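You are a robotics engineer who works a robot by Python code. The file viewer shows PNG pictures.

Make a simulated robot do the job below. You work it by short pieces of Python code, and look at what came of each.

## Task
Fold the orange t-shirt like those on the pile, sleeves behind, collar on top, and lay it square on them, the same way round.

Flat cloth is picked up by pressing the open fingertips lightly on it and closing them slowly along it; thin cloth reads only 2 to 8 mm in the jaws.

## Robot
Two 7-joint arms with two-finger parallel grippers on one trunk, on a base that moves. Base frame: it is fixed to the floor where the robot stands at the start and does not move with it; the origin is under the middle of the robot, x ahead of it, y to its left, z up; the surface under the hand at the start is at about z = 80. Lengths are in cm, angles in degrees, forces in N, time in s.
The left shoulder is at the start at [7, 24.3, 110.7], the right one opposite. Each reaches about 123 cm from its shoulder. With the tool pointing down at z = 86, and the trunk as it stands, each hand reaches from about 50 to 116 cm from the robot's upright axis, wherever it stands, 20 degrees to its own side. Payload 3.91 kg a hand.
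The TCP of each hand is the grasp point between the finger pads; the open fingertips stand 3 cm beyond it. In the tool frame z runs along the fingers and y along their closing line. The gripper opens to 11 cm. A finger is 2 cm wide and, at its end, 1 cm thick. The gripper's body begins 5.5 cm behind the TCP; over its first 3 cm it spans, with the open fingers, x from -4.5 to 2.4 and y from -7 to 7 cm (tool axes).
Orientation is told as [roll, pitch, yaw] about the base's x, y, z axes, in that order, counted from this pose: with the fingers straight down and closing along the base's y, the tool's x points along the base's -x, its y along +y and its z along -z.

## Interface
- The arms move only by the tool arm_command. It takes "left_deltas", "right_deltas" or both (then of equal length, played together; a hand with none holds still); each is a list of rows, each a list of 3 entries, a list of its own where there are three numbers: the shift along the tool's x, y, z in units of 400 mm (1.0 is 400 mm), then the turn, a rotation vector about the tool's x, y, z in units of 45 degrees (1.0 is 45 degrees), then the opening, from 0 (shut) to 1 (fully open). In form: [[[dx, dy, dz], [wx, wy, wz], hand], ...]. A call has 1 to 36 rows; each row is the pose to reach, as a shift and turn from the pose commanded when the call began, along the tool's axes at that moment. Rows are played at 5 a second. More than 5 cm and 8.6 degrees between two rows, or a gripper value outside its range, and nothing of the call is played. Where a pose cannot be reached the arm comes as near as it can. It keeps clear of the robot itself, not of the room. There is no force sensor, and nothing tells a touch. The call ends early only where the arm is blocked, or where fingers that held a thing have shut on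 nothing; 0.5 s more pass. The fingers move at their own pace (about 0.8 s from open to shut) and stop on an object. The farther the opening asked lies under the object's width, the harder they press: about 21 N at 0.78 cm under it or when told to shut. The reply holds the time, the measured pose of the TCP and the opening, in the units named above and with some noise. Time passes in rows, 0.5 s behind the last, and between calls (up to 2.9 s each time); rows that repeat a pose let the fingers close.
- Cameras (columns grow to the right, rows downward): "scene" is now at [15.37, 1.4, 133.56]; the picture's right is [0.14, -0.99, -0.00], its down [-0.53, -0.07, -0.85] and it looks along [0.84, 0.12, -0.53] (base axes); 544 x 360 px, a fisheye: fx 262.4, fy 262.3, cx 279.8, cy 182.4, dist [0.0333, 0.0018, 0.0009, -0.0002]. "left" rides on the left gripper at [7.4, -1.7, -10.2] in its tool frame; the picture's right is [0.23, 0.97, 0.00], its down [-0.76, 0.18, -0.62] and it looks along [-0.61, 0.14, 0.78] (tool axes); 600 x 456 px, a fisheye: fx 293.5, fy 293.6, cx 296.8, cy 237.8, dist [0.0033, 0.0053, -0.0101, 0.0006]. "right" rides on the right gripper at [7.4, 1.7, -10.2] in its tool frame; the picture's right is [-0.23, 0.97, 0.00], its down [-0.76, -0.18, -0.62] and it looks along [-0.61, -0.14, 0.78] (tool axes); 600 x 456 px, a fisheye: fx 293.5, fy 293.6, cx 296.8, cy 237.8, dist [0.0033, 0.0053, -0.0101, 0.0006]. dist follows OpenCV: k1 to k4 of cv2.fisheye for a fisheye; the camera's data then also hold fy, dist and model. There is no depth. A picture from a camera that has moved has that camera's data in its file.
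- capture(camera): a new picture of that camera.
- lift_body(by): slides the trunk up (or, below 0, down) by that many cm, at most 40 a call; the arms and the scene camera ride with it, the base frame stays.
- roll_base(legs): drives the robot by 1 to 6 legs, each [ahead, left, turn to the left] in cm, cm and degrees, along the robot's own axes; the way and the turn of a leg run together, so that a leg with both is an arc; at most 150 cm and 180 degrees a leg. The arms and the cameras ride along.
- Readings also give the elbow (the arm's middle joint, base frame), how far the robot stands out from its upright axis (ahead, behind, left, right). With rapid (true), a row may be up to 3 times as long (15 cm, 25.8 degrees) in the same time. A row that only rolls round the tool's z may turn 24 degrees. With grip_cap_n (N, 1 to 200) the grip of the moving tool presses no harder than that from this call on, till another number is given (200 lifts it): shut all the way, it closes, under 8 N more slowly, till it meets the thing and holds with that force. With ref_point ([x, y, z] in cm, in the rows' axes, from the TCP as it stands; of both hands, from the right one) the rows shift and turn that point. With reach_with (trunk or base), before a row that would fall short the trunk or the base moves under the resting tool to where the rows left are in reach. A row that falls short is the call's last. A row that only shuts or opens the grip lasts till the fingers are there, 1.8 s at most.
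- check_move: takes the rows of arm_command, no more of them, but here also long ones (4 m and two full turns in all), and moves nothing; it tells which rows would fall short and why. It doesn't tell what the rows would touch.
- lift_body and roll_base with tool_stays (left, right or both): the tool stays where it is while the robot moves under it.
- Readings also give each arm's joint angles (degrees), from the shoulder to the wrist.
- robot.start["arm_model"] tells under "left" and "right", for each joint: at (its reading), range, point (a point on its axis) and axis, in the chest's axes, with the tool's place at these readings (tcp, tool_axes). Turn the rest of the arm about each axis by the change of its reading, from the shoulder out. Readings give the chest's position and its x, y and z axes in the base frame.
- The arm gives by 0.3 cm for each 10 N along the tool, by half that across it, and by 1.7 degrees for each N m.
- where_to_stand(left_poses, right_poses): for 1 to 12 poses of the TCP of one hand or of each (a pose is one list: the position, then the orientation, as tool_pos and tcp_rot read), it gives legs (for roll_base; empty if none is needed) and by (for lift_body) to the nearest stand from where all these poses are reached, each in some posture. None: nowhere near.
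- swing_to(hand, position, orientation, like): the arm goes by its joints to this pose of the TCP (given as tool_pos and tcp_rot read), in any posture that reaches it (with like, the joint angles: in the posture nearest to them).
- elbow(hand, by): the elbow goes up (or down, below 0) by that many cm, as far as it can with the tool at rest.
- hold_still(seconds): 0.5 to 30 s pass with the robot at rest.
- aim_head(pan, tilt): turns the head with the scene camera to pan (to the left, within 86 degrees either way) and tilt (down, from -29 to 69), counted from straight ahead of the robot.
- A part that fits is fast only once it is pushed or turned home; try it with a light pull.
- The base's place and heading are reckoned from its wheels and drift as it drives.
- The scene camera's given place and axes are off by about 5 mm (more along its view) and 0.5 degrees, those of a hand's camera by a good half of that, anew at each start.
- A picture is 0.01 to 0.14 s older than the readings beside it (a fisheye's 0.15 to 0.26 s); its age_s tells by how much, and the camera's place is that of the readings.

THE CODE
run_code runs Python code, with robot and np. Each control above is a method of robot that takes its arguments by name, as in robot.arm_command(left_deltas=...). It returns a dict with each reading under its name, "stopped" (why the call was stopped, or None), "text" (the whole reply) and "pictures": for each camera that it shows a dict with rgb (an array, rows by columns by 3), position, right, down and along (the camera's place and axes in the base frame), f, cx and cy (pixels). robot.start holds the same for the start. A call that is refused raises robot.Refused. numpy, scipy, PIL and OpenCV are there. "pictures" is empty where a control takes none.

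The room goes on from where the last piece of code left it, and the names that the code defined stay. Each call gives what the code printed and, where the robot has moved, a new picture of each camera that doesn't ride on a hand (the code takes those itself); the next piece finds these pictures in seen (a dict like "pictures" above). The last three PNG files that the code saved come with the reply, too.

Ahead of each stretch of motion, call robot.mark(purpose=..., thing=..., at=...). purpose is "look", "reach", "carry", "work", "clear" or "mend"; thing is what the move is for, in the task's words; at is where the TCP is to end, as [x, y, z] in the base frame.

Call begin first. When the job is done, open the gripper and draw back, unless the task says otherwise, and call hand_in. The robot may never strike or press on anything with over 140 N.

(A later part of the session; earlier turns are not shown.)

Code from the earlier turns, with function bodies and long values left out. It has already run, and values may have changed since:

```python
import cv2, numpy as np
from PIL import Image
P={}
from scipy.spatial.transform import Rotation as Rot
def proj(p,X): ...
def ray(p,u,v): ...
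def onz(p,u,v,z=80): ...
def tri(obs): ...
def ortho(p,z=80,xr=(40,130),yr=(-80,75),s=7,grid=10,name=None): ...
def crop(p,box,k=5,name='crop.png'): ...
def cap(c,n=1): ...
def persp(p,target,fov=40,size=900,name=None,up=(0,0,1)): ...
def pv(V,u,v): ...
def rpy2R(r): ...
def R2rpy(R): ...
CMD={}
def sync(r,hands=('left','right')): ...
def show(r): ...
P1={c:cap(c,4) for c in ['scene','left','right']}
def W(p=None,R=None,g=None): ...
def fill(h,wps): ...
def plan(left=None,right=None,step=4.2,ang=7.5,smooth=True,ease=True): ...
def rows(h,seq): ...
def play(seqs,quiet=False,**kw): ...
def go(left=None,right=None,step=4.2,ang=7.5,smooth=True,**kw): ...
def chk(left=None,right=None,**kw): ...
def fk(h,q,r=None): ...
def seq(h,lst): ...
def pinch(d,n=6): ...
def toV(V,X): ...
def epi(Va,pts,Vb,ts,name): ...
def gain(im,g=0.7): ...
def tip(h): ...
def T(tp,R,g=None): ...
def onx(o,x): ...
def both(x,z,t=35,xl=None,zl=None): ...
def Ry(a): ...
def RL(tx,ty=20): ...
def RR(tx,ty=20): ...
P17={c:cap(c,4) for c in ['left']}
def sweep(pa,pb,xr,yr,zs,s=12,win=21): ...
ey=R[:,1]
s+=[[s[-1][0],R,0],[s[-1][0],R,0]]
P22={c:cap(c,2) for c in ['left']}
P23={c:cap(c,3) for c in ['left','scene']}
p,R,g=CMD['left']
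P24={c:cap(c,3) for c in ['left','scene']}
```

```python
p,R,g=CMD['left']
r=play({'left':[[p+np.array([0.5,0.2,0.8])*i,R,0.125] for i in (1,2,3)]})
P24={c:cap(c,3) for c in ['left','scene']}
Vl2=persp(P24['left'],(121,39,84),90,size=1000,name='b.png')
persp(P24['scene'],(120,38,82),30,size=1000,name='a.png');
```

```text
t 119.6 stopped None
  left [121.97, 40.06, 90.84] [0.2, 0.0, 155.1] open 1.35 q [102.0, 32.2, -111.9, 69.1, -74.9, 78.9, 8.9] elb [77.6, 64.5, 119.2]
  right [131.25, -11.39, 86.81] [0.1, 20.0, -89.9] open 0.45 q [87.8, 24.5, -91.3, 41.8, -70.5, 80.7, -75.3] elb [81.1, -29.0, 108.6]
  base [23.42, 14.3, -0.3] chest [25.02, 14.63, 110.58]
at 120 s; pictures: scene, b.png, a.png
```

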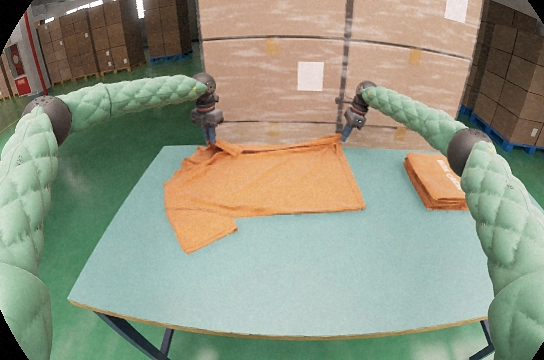

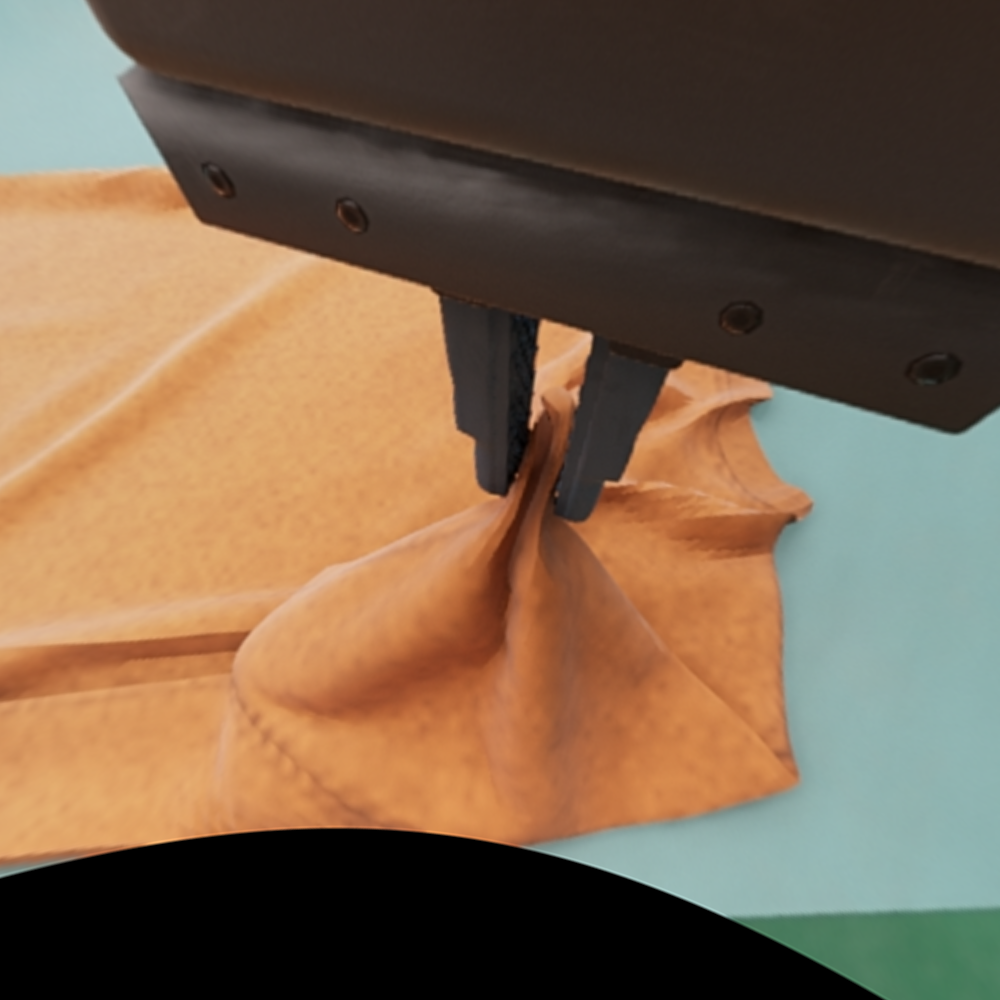

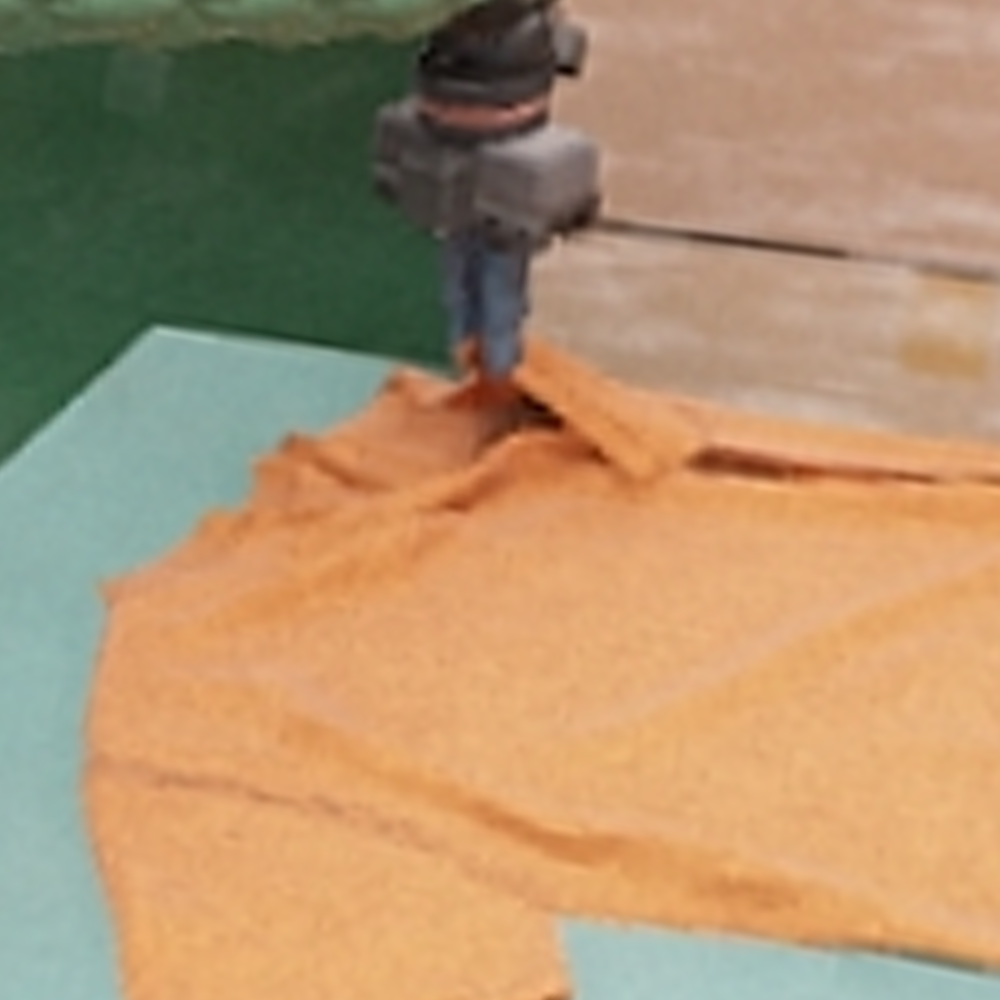

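```python
print('boxes',tri([(P['scene'],316,88),(P1['scene'],348.5,97),(P23['scene'],310.5,76)]))
p,R,g=CMD['left']
wl=[T((128,42,92),Ry(-12)@rpy2R((0,0,-200)),0),T((135,44,93.5),Ry(-24)@rpy2R((0,0,-198)),0),T((140.5,44.5,92),Ry(-32)@rpy2R((0,0,-198)),0)]
sv=list(CMD['left']); CMD['left'][2]=0
chk(left=wl); s=[[p,R,0],[p,R,0],[p,R,0]]+plan(left=wl,step=2.5)['left']; CMD['left']=sv
robot.mark(purpose='mend',thing='far shoulder of the orange t-shirt (draw it flat by the sleeve)',at=wl[-1][0].round(1).tolist())
r=play({'left':s})
P25={c:cap(c,3) for c in ['left','scene','right']}
persp(P25['scene'],(114,20,82),56,size=1200,name='a.png')
ortho(P25['scene'],80.5,(70,140),(-25,65),12,10,'b.png')
Image.fromarray(np.hstack([P25['left']['rgb'],P25['right']['rgb']])).save('c.png')
```

```text
boxes (array([143.27367783,   2.02712095, 107.88435298]), [array([-0.,  0.]), array([-0. ,  0.4]), array([ 0. , -0.4])])
6 every row is in reach
t 127.2 stopped None
  left [138.85, 44.42, 94.56] [-11.0, 30.0, 158.8] open 0.63 q [99.4, 26.9, -110.5, 51.6, -88.1, 53.2, 9.9] elb [80.1, 60.0, 117.4]
  right [131.22, -11.36, 86.86] [0.2, 20.1, -89.9] open 0.45 q [87.9, 24.7, -91.2, 42.1, -70.5, 80.7, -75.1] elb [81.1, -29.1, 108.7]
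  base [23.42, 14.3, -0.3] chest [25.05, 14.62, 110.54]
at 128 s; pictures: scene, a.png, b.png, c.png
```

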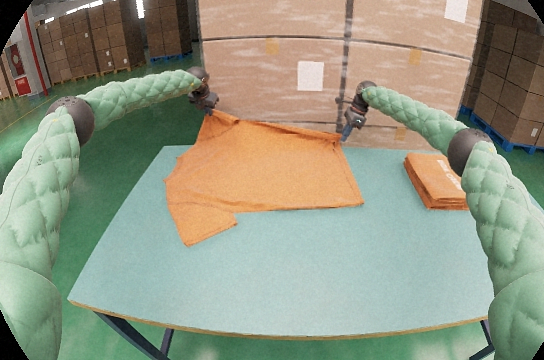

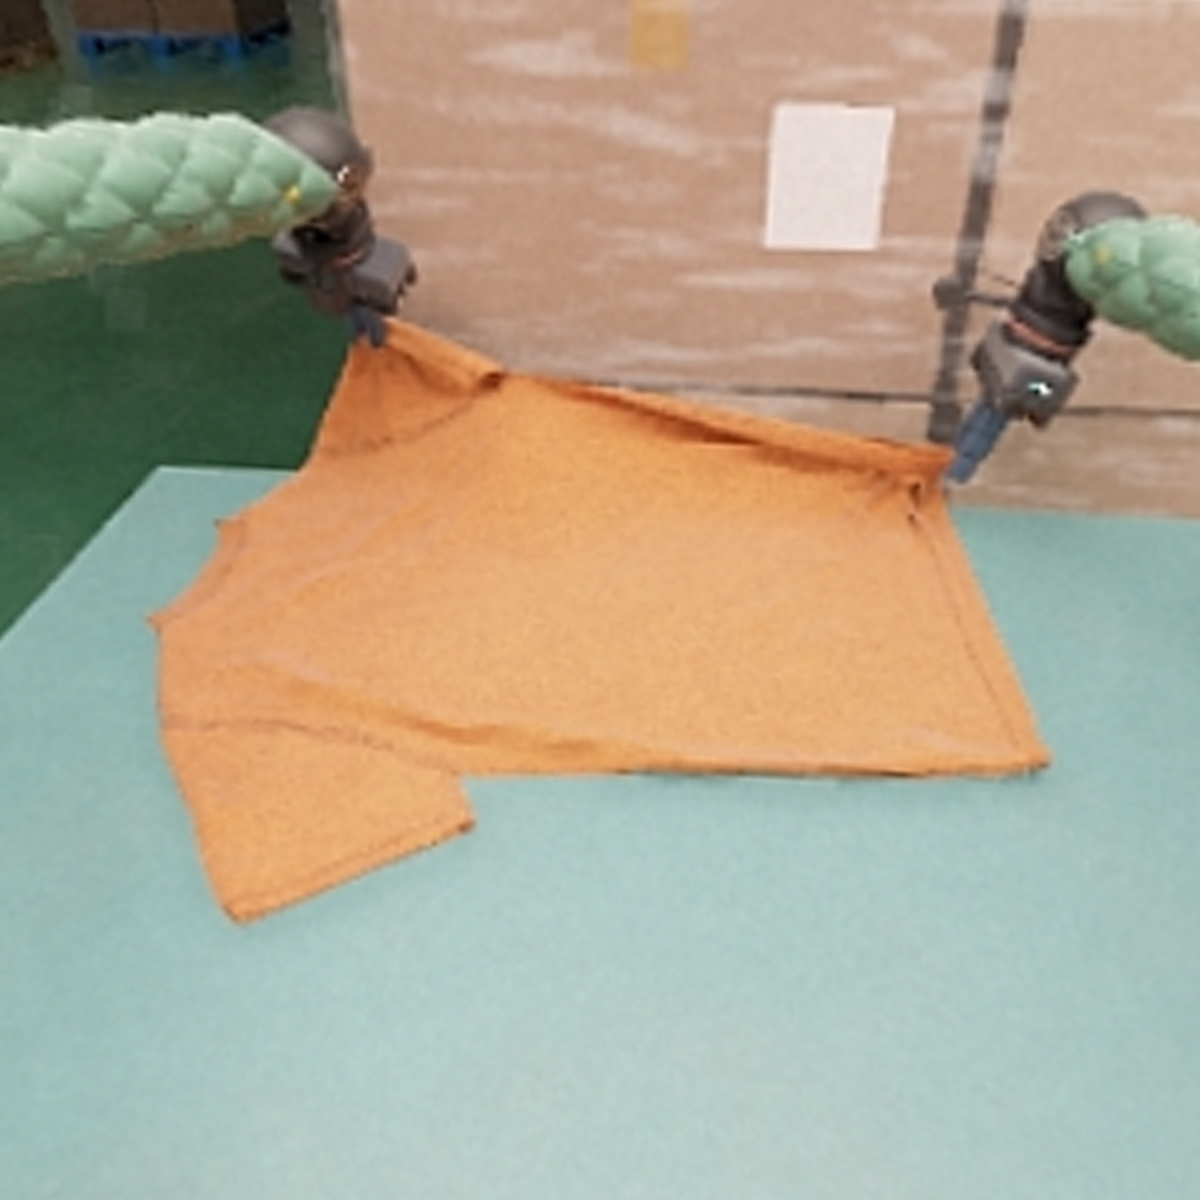

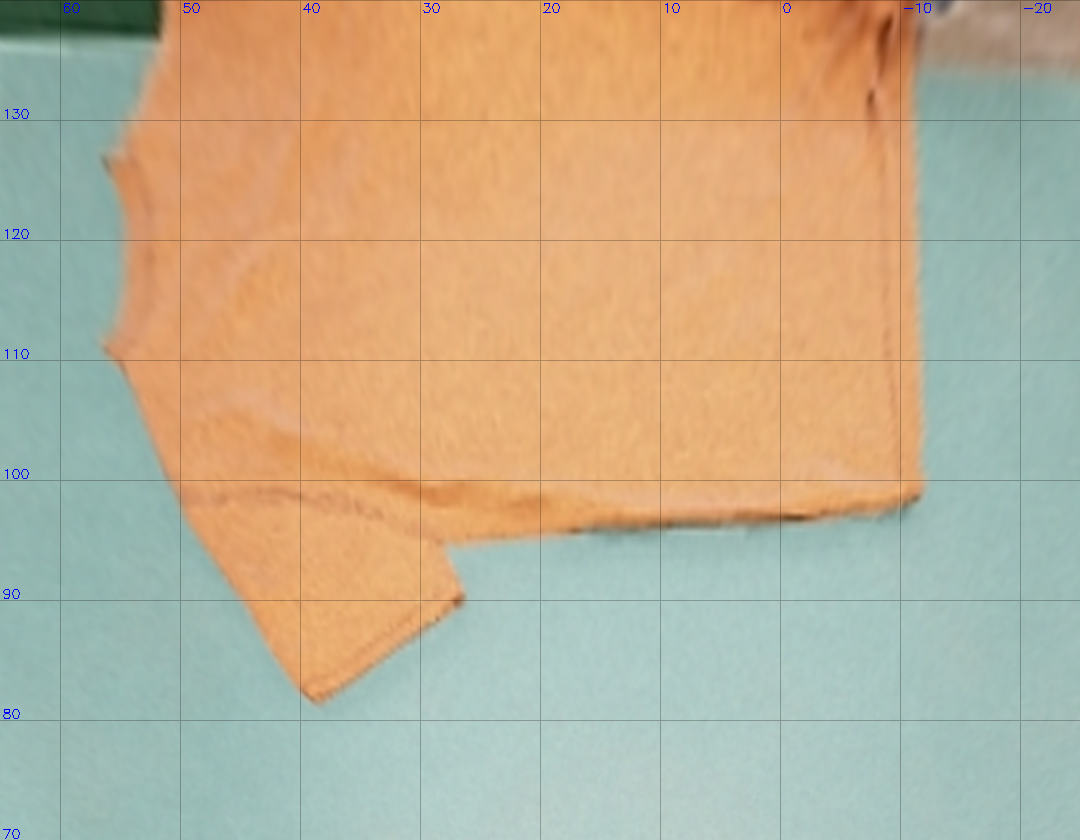

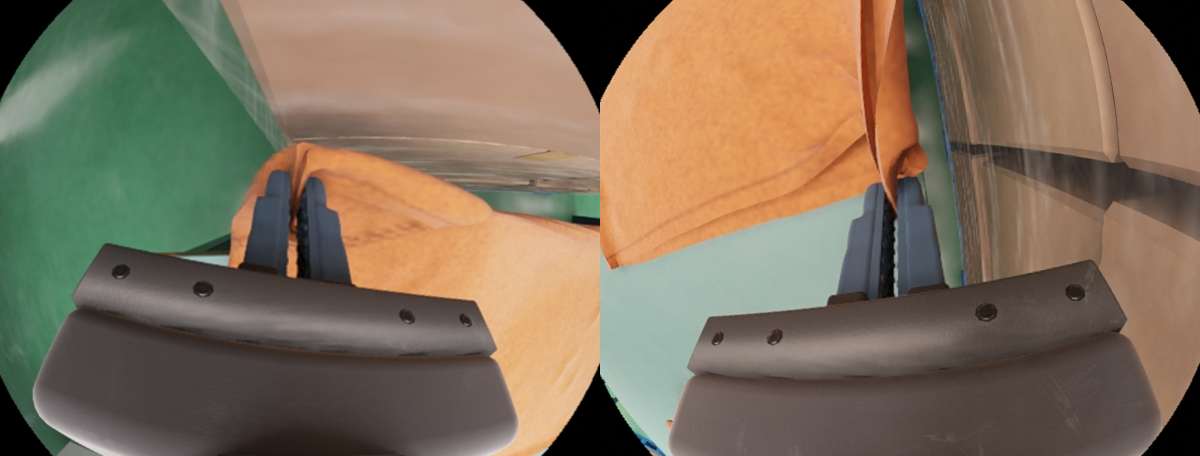

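```python
Rl=lambda t,yaw: Ry(-t)@rpy2R((0,0,yaw))
wl=[T((136,44,93.5),Rl(30,-198)),T((130,43.5,93.3),Rl(24,-197)),T((123.5,43,90.5),Rl(14,-196)),T((119,42.6,86),Rl(6,-195)),T((116.8,42.5,83),Rl(0,-195))]
wr=[T((131.2,-10.3,84.3),RR(0,20)),T((130.8,-10.3,84.5),RR(4,20)),T((129.8,-10.3,84.2),RR(9,20)),T((128.6,-10.3,83.4),RR(14,20)),T((127.9,-10.3,82.7),RR(18,20))]
chk(left=wl,right=wr)
robot.mark(purpose='work',thing='far side and sleeve of the orange t-shirt (fold in)',at=wl[-1][0].round(1).tolist())
r=go(left=wl,right=wr,step=2.6)
P26={c:cap(c,3) for c in ['left','scene','right']}
persp(P26['scene'],(114,20,82),56,size=1200,name='a.png')
ortho(P26['left'],81,(95,140),(15,65),20,10,'b.png')
ortho(P26['right'],81,(95,140),(-20,30),20,10,'c.png');
```

```text
7 every row is in reach
t 130.3 stopped None
  left [116.76, 42.42, 85.93] [-0.1, 0.0, 164.8] open 0.6 q [102.2, 37.7, -115.5, 79.1, -77.2, 74.0, 22.6] elb [75.0, 69.1, 118.6]
  right [127.04, -11.38, 85.38] [18.9, 18.9, -83.5] open 0.45 q [88.0, 37.3, -94.5, 67.8, -79.6, 58.7, -66.4] elb [75.6, -39.7, 108.7]
  base [23.42, 14.3, -0.3] chest [24.91, 14.61, 110.55]
at 130 s; pictures: scene, a.png, b.png, c.png
```

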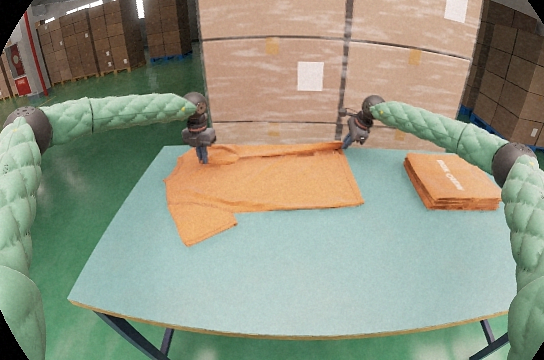

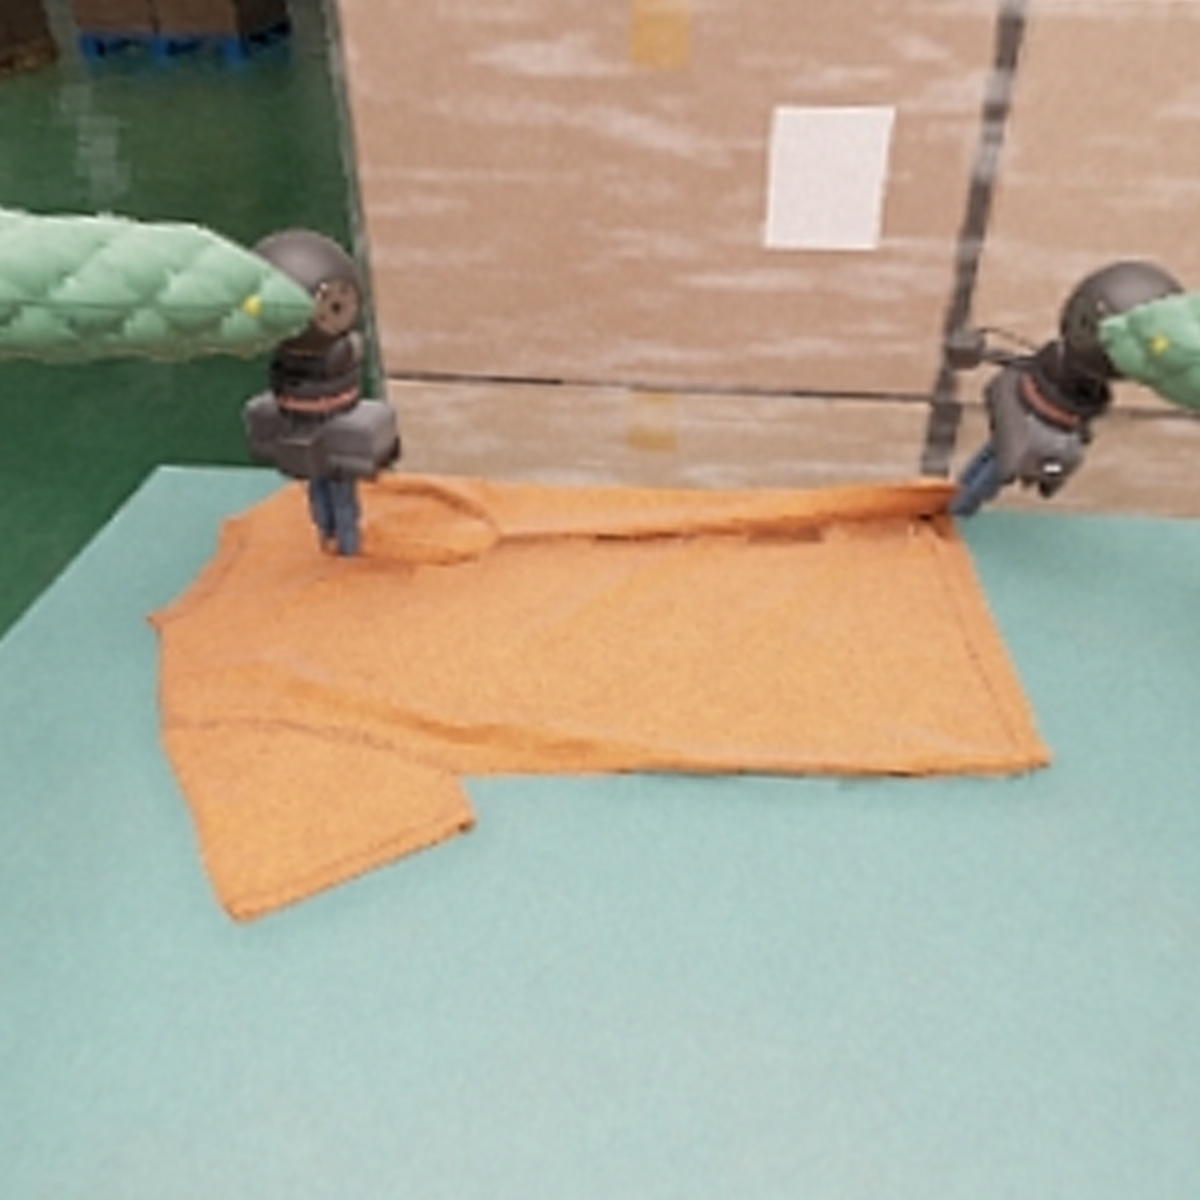

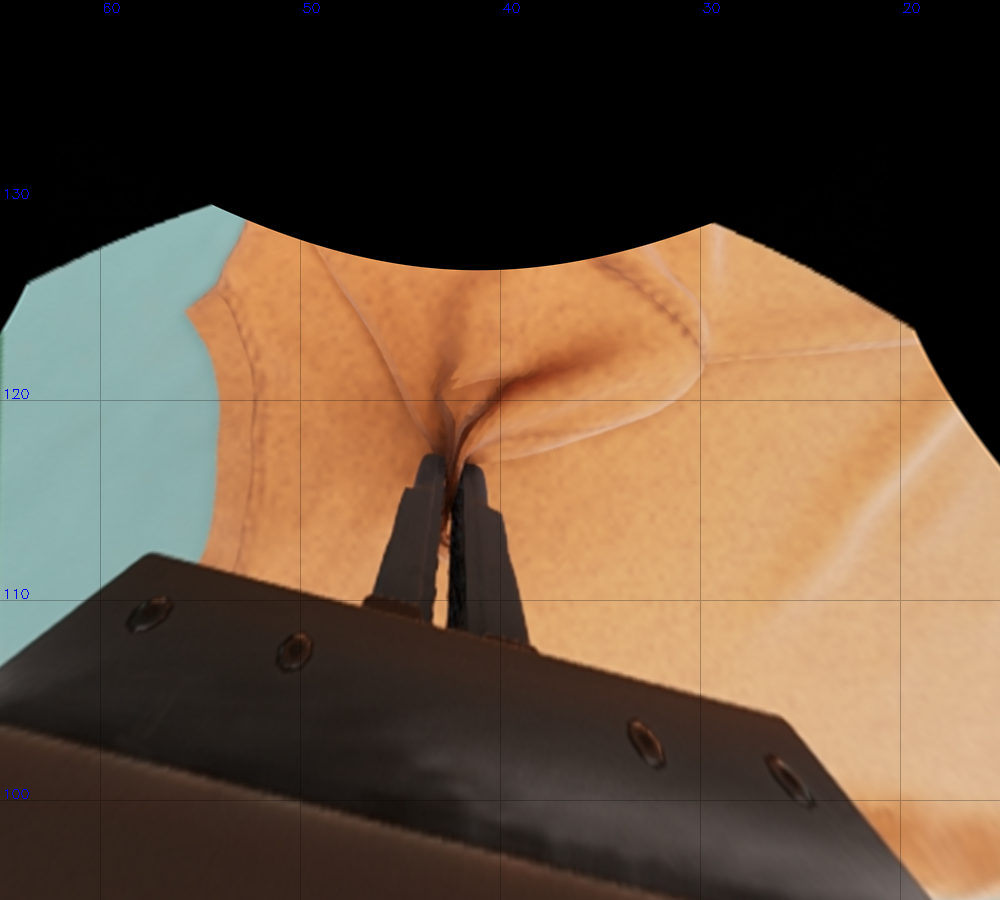

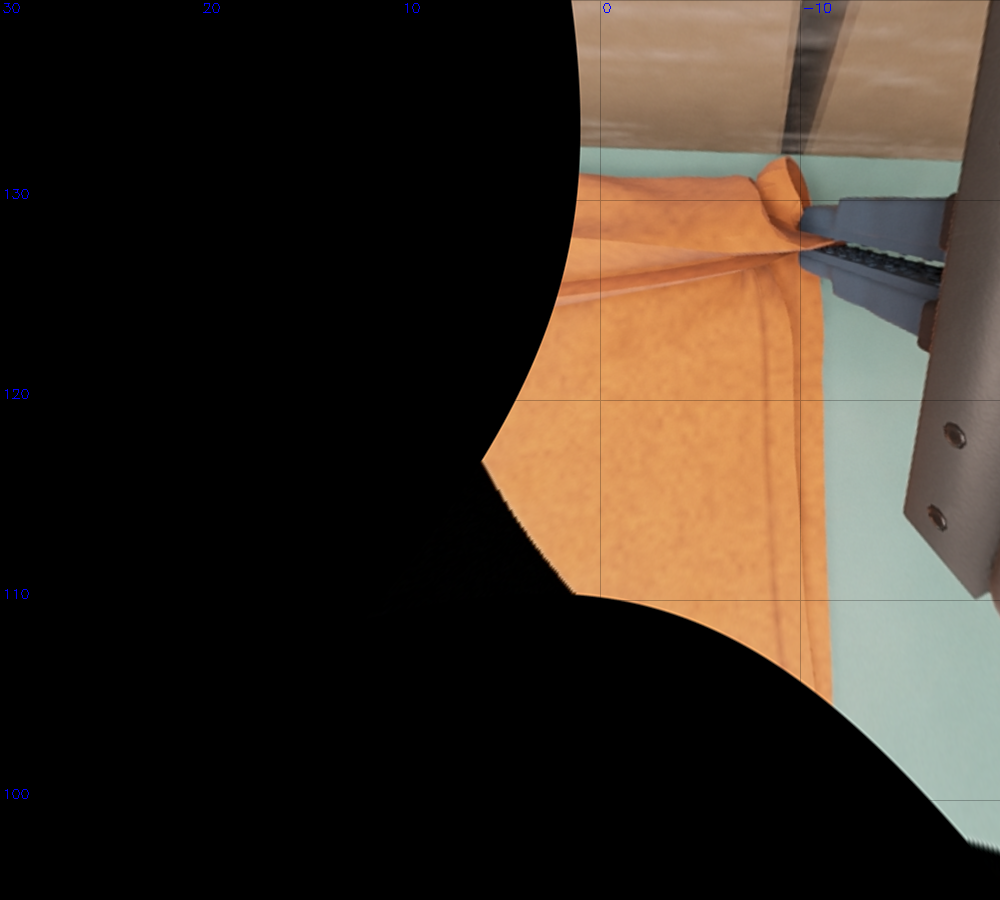

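```python
Vs=persp(P26['scene'],(114,20,82),56,size=1200)
from scipy.optimize import least_squares
# known points: far neck tip, fingertips, table's far edge
print('neck',onz(*pv(Vs,220,522),80.4),'near neck',onz(*pv(Vs,148,617),80.4))
print('tips L',toV(Vs,tip('left')),'tips R',toV(Vs,tip('right')))
print('far edge',onz(*pv(Vs,160,466),80),onz(*pv(Vs,270,471),80),onz(*pv(Vs,1100,516),80))
for u,v,z in [(298,487,81),(400,476,83),(480,478,82.5),(600,486,82),(750,489,82),(880,484,83)]: print(onz(*pv(Vs,u,v),z).round(1))
A=ortho(P25['right'],80,(95,140),(-40,10),20,10); B=ortho(P17['left'],80,(95,140),(25,70),20,10)
Image.fromarray(np.hstack([B,A])).save('a.png')
persp(P26['scene'],(125,20,82),42,size=1400,name='b.png');
```

```text
neck [126.59971663  56.04400859  80.4       ] near neck [111.2444554   56.49754697  80.4       ]
tips L [332.12746193 560.0970713 ] tips R [953.04925086 519.5625015 ]
far edge [137.81911132  66.3624523   80.        ] [137.56562925  54.92339751  80.        ] [134.36083279 -25.49974123  80.        ]
[132.7  50.4  81. ]
[131.9  40.1  83. ]
[133.   32.8  82.5]
[133.1  21.4  82. ]
[133.6   7.3  82. ]
[133.6  -4.6  83. ]
at 130 s; pictures: a.png, b.png
```

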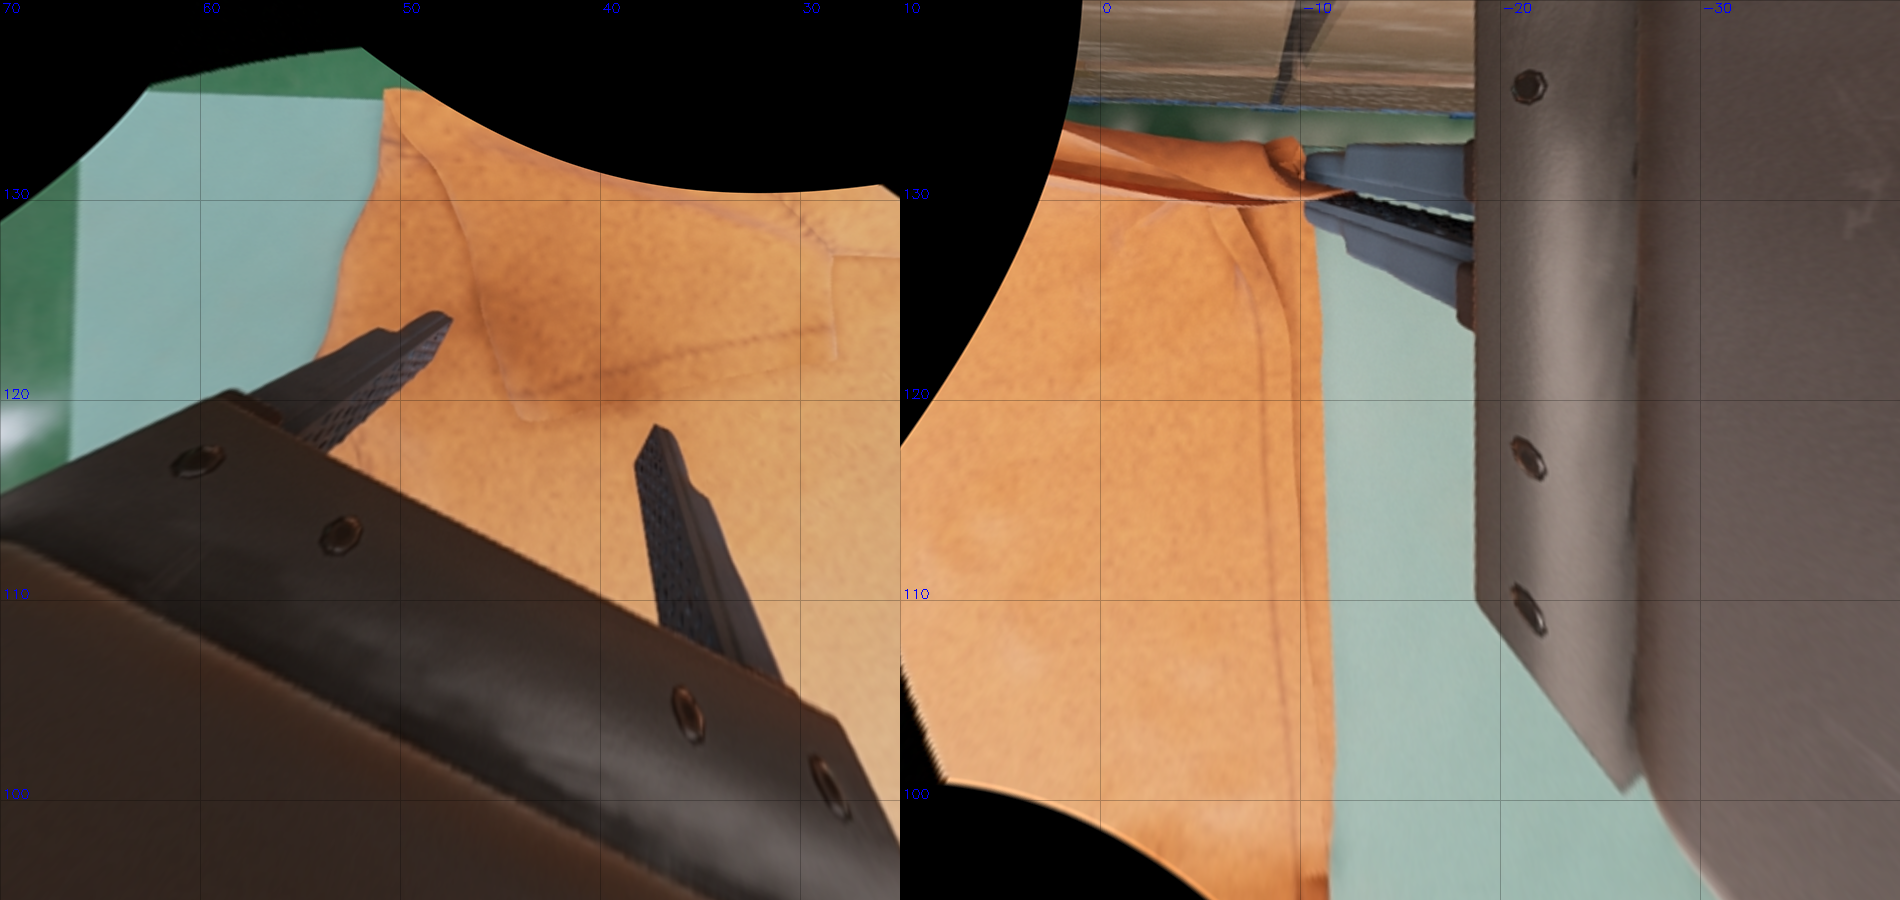

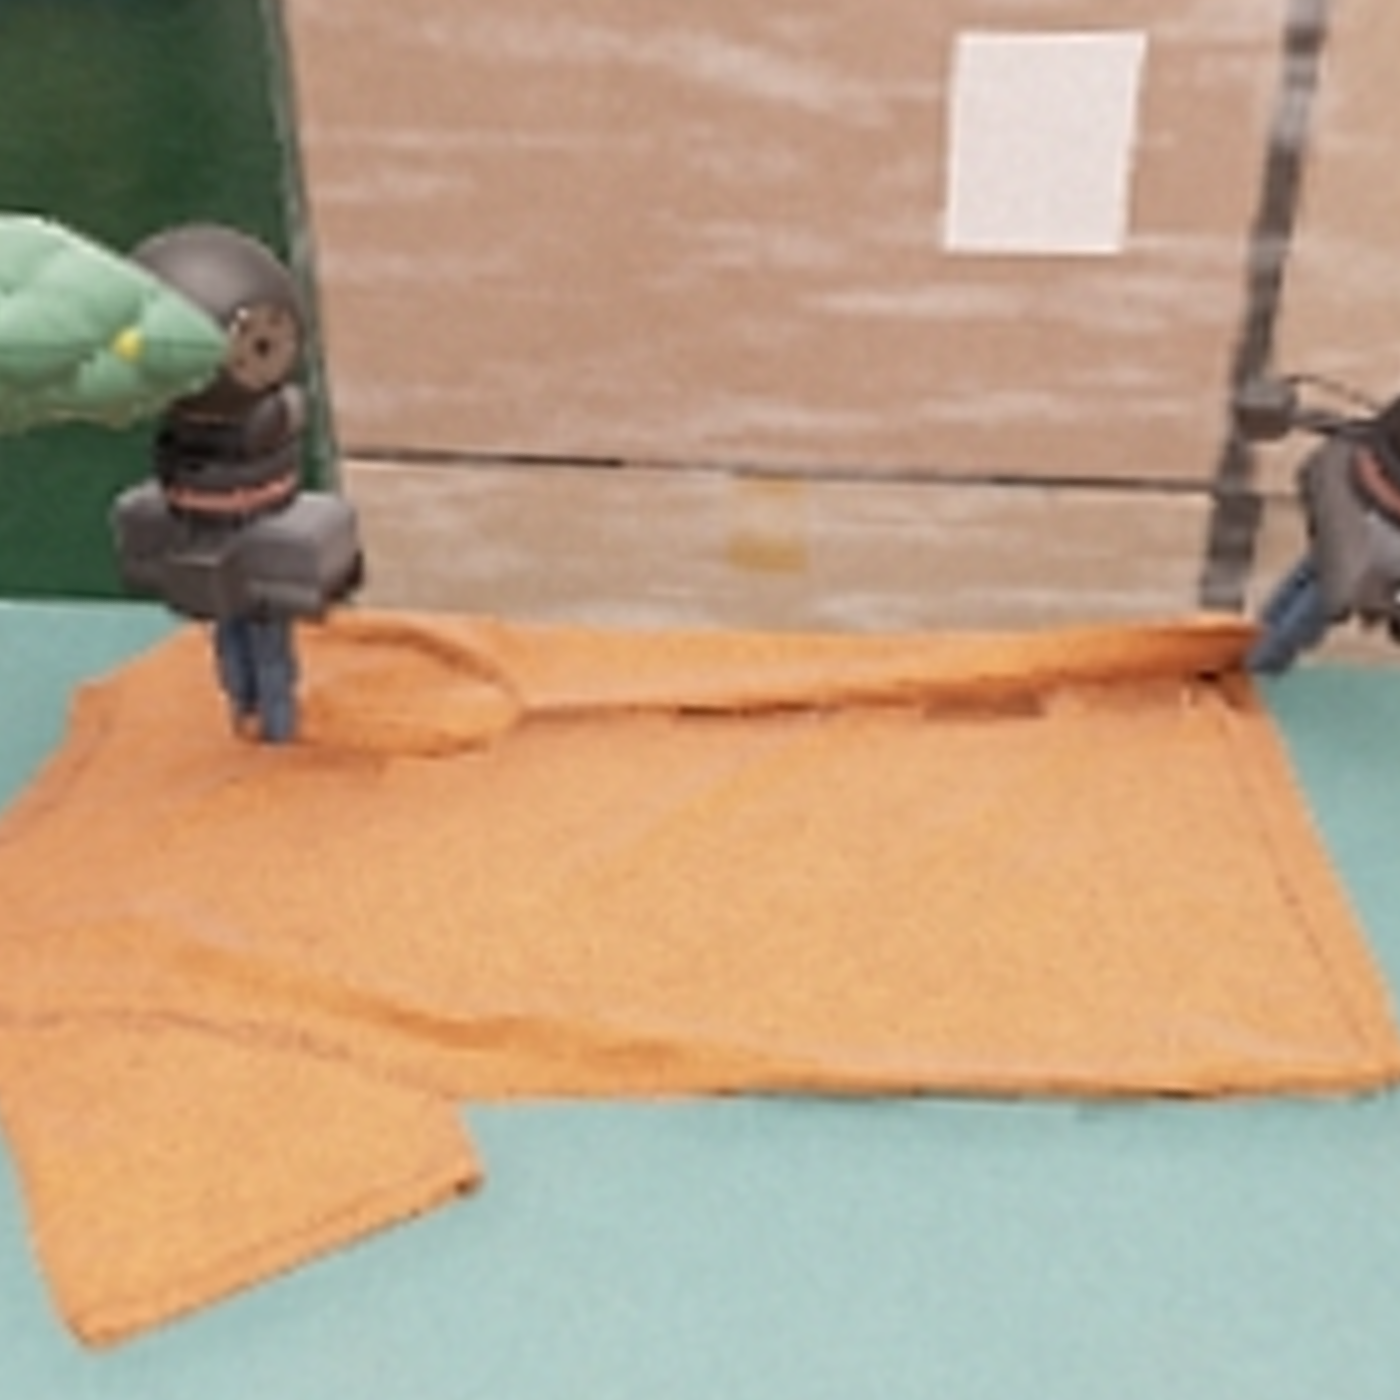

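```python
def fixscene(p,deg=0.55):
    p=dict(p); Rm=Rot.from_rotvec(-np.radians(deg)*p['right']).as_matrix()
    for k in('down','along'): p[k]=Rm@p[k]
    return p
q=fixscene(P26['scene']); Vq=dict(Vs); 
print([onz(q,*pv(Vs,u,v)[1:],z).round(1) for u,v,z in [(220,522,80.4),(148,617,80.4),(270,471,80),(240,922,80.3),(474,828,80.3),(1050,767,81),(457,776,80.3)]])
def chain(parts,**kw):
    # parts: list of dicts (plan kwargs) or ('grip',{hand:[values]})
    sv={h:list(v) for h,v in CMD.items()}; out={}
    for pt in parts:
        if isinstance(pt,tuple): s={h:[[CMD[h][0],CMD[h][1],g] for g in gs] for h,gs in pt[1].items()}
        else: s=plan(**pt)
        for h,v in s.items(): out.setdefault(h,[]).extend(v); CMD[h]=list(v[-1])
    CMD.update(sv); return out
s=chain([dict(left=[T((115.2,42.3,82),Rl(0,-195))],right=[T((127.2,-10.3,82.2),RR(18,20))],step=1.2),
         ('grip',{'left':[0.2,0.38,0.38],'right':[0.15,0.3,0.3]})])
r=play(s,quiet=True)
robot.mark(purpose='reach',thing='near sleeve and near hem corner of the orange t-shirt',at=[86,33,92])
wl=[T((114.5,42.3,87),Rl(0,-197),0.4),T((102,38,92),Rl(0,-215),0.5),T((85.8,33.2,88),Rl(0,-235),0.55)]
wr=[T((126.3,-12.5,87),RR(14,18),0.32),T((113,-11,92),RR(6,8),0.45),T((98,-8,88),RR(0,0),0.55)]
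chk(left=wl,right=wr)
r=go(left=wl,right=wr)
_cap=cap
def cap(c,n=1):
    p=_cap(c,n); return fixscene(p) if c=='scene' else p
P27={c:cap(c,3) for c in ['left','scene','right']}
ortho(P27['scene'],80.6,(70,140),(-25,65),12,10,'a.png')
ortho(P27['left'],80.4,(70,115),(15,65),20,5,'b.png')
ortho(P27['right'],80.6,(85,135),(-25,15),20,5,'c.png');
```

```text
[array([124.7,  55.4,  80.4]), array([109.8,  56. ,  80.4]), array([135.3,  54.2,  80. ]), array([80.7, 38.5, 80.3]), array([89. , 26.2, 80.3]), array([ 96.6, -11.2,  81. ]), array([93.6, 28.1, 80.3])]
10 every row is in reach
t 135.0 stopped None
  left [85.76, 33.13, 90.93] [-0.2, 0.0, 125.1] open 6.0 q [111.2, 50.1, -114.9, 125.6, -84.4, 75.4, 17.3] elb [66.2, 78.0, 122.7]
  right [97.96, -8.0, 91.07] [0.2, 0.1, -89.8] open 5.94 q [100.7, 49.2, -103.5, 109.2, -85.7, 82.2, -31.5] elb [67.9, -48.4, 116.8]
  base [23.42, 14.3, -0.3] chest [24.63, 14.61, 110.55]
at 135 s; pictures: scene, a.png, b.png, c.png
```

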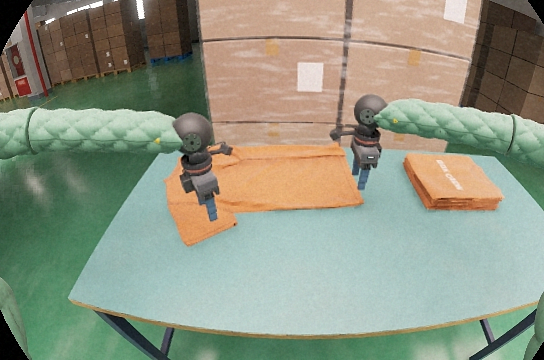

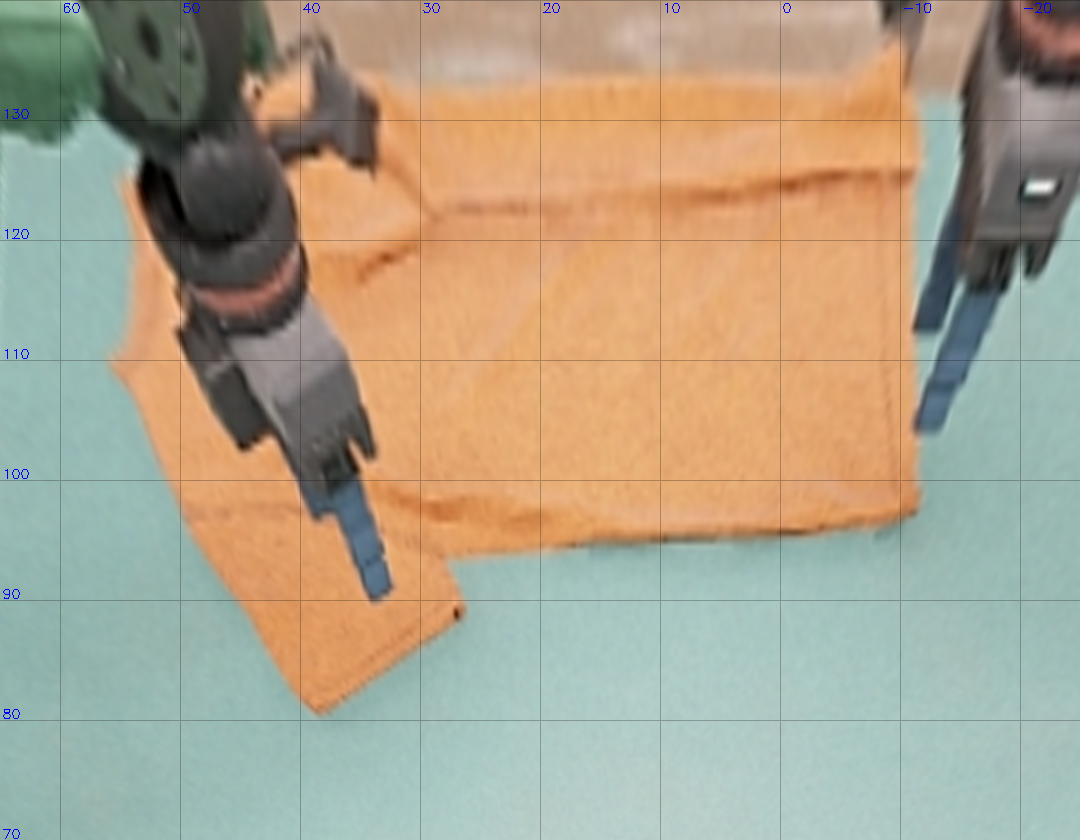

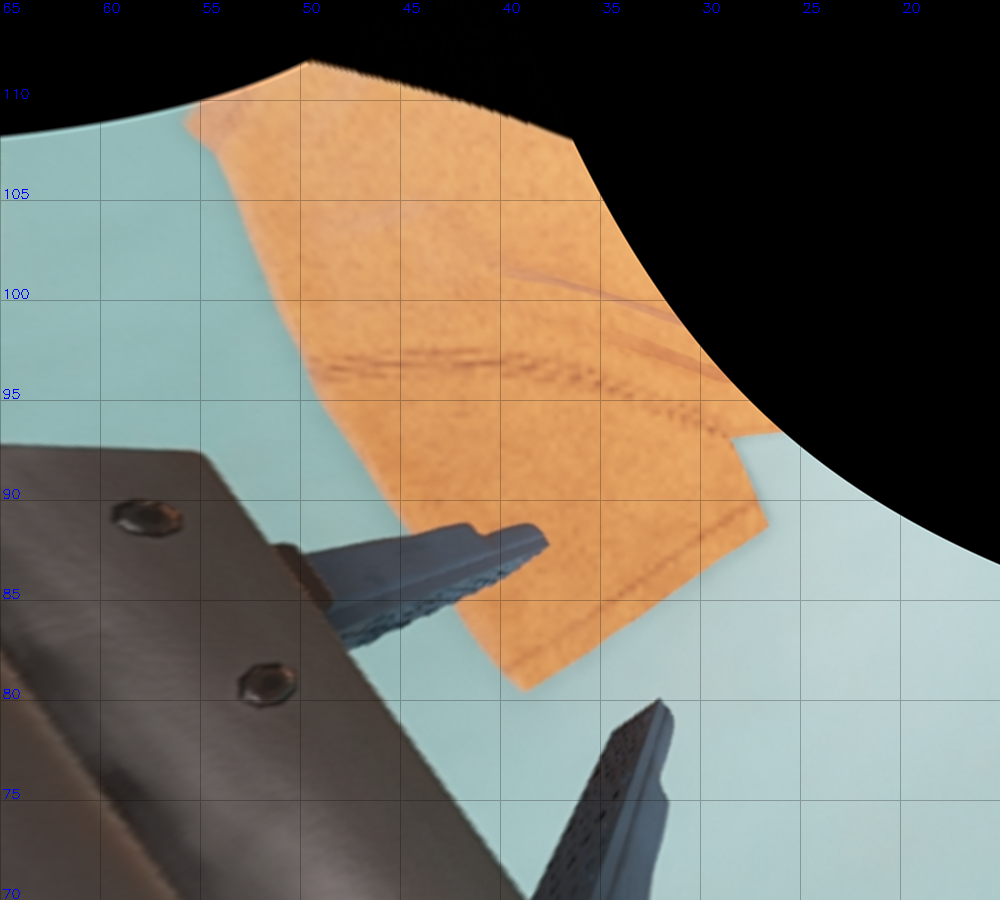

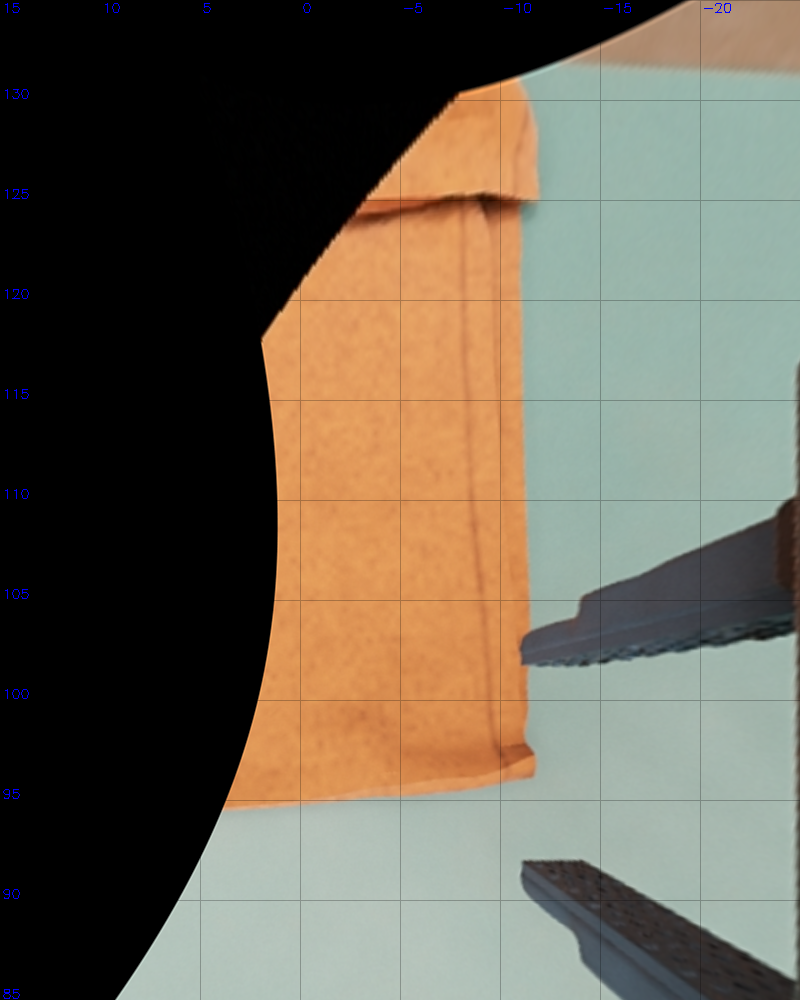

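```python
robot.mark(purpose='reach',thing='near sleeve and near hem corner of the orange t-shirt',at=[85.5,34.5,83])
s=chain([dict(left=[T((85.5,34.5,82.5),Rl(0,-235),0.49),T((85.5,34.5,80.0),Rl(0,-235),0.49)],right=[T((97.2,-8,82.5),RR(0,0),0.47),T((97.2,-8,80.0),RR(0,0),0.47)],step=2.5),
  ('grip',{'left':[0.49,0.4,0.3,0.2,0.1,0,0],'right':[0.47,0.38,0.29,0.2,0.1,0,0]})])
r=play(s)
P28={c:cap(c,1) for c in ['left','right']}
Image.fromarray(np.hstack([P28['left']['rgb'],P28['right']['rgb']])).save('c.png')
wl=[T((84,34.5,81.5),Rl(0,-235)),T((73,34,82),Rl(0,-238))]; wr=[T((95.7,-8,81.5),RR(0,0)),T((85,-8.3,82),RR(0,0))]
chk(left=wl,right=wr)
```

```text
t 143.2 stopped None
  left [85.51, 34.45, 83.21] [0.0, 0.1, 125.1] open 0.39 q [106.0, 50.6, -118.5, 125.1, -91.4, 70.9, 17.7] elb [66.8, 78.4, 119.0]
  right [97.16, -8.0, 83.23] [-0.1, 0.0, -89.9] open 0.36 q [96.3, 48.8, -106.5, 109.4, -90.3, 77.3, -30.3] elb [68.5, -48.2, 113.7]
  base [23.42, 14.3, -0.3] chest [24.53, 14.61, 110.48]
4 every row is in reach
at 143 s; pictures: scene, c.png
```

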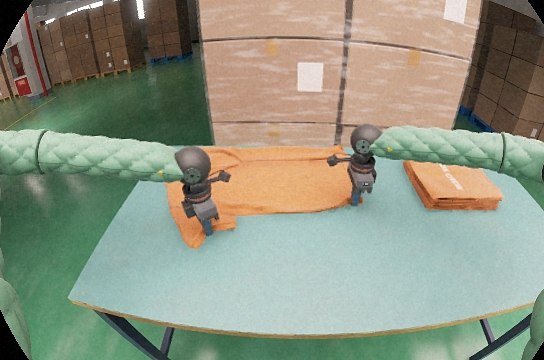

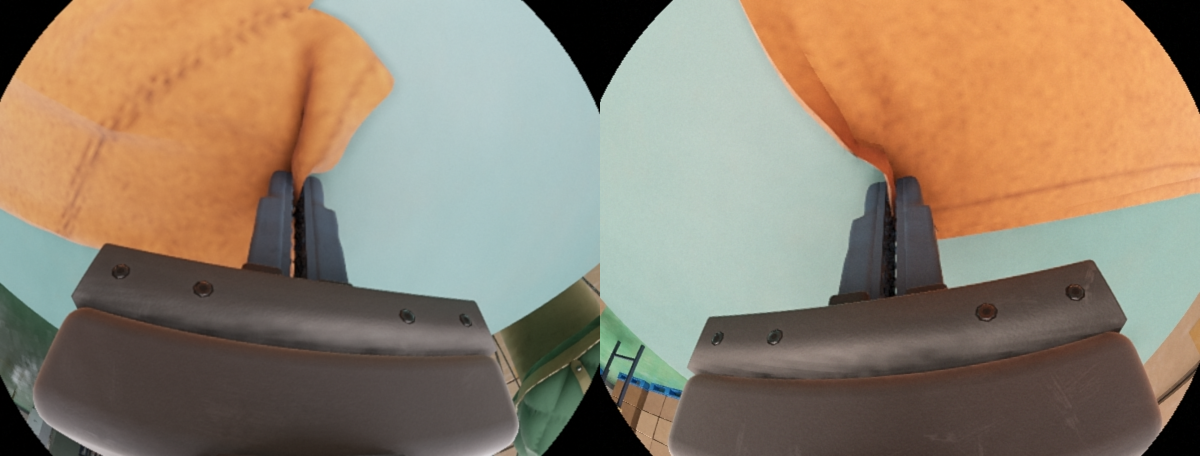

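```python
wl=[T((84,34.5,81.3),Rl(0,-235)),T((74.2,34.2,81.8),Rl(0,-238))]; wr=[T((95.9,-8,81.3),RR(0,0)),T((87.5,-8.3,81.8),RR(0,0))]
robot.mark(purpose='work',thing='orange t-shirt (draw it flat, away from the far edge)',at=[74.2,34.2,84.8])
r=go(left=wl,right=wr,step=2)
P29={c:cap(c,3) for c in ['left','scene','right']}
ortho(P29['scene'],80.8,(60,130),(-25,65),12,10,'a.png')
ortho(P29['left'],80.4,(65,110),(15,65),20,5,'b.png')
ortho(P29['right'],80.6,(78,128),(-25,15),20,5,'c.png');
```

```text
t 145.1 stopped None
  left [74.19, 34.11, 84.77] [0.4, -0.1, 122.2] open 0.39 q [108.0, 54.5, -119.4, 139.1, -94.2, 72.5, 24.9] elb [63.8, 80.9, 119.4]
  right [87.47, -8.36, 84.86] [-0.1, 0.0, -89.9] open 0.3 q [97.9, 54.9, -106.9, 122.7, -92.1, 78.7, -22.9] elb [64.2, -52.0, 114.2]
  base [23.42, 14.3, -0.3] chest [24.52, 14.61, 110.54]
at 145 s; pictures: scene, a.png, b.png, c.png
```

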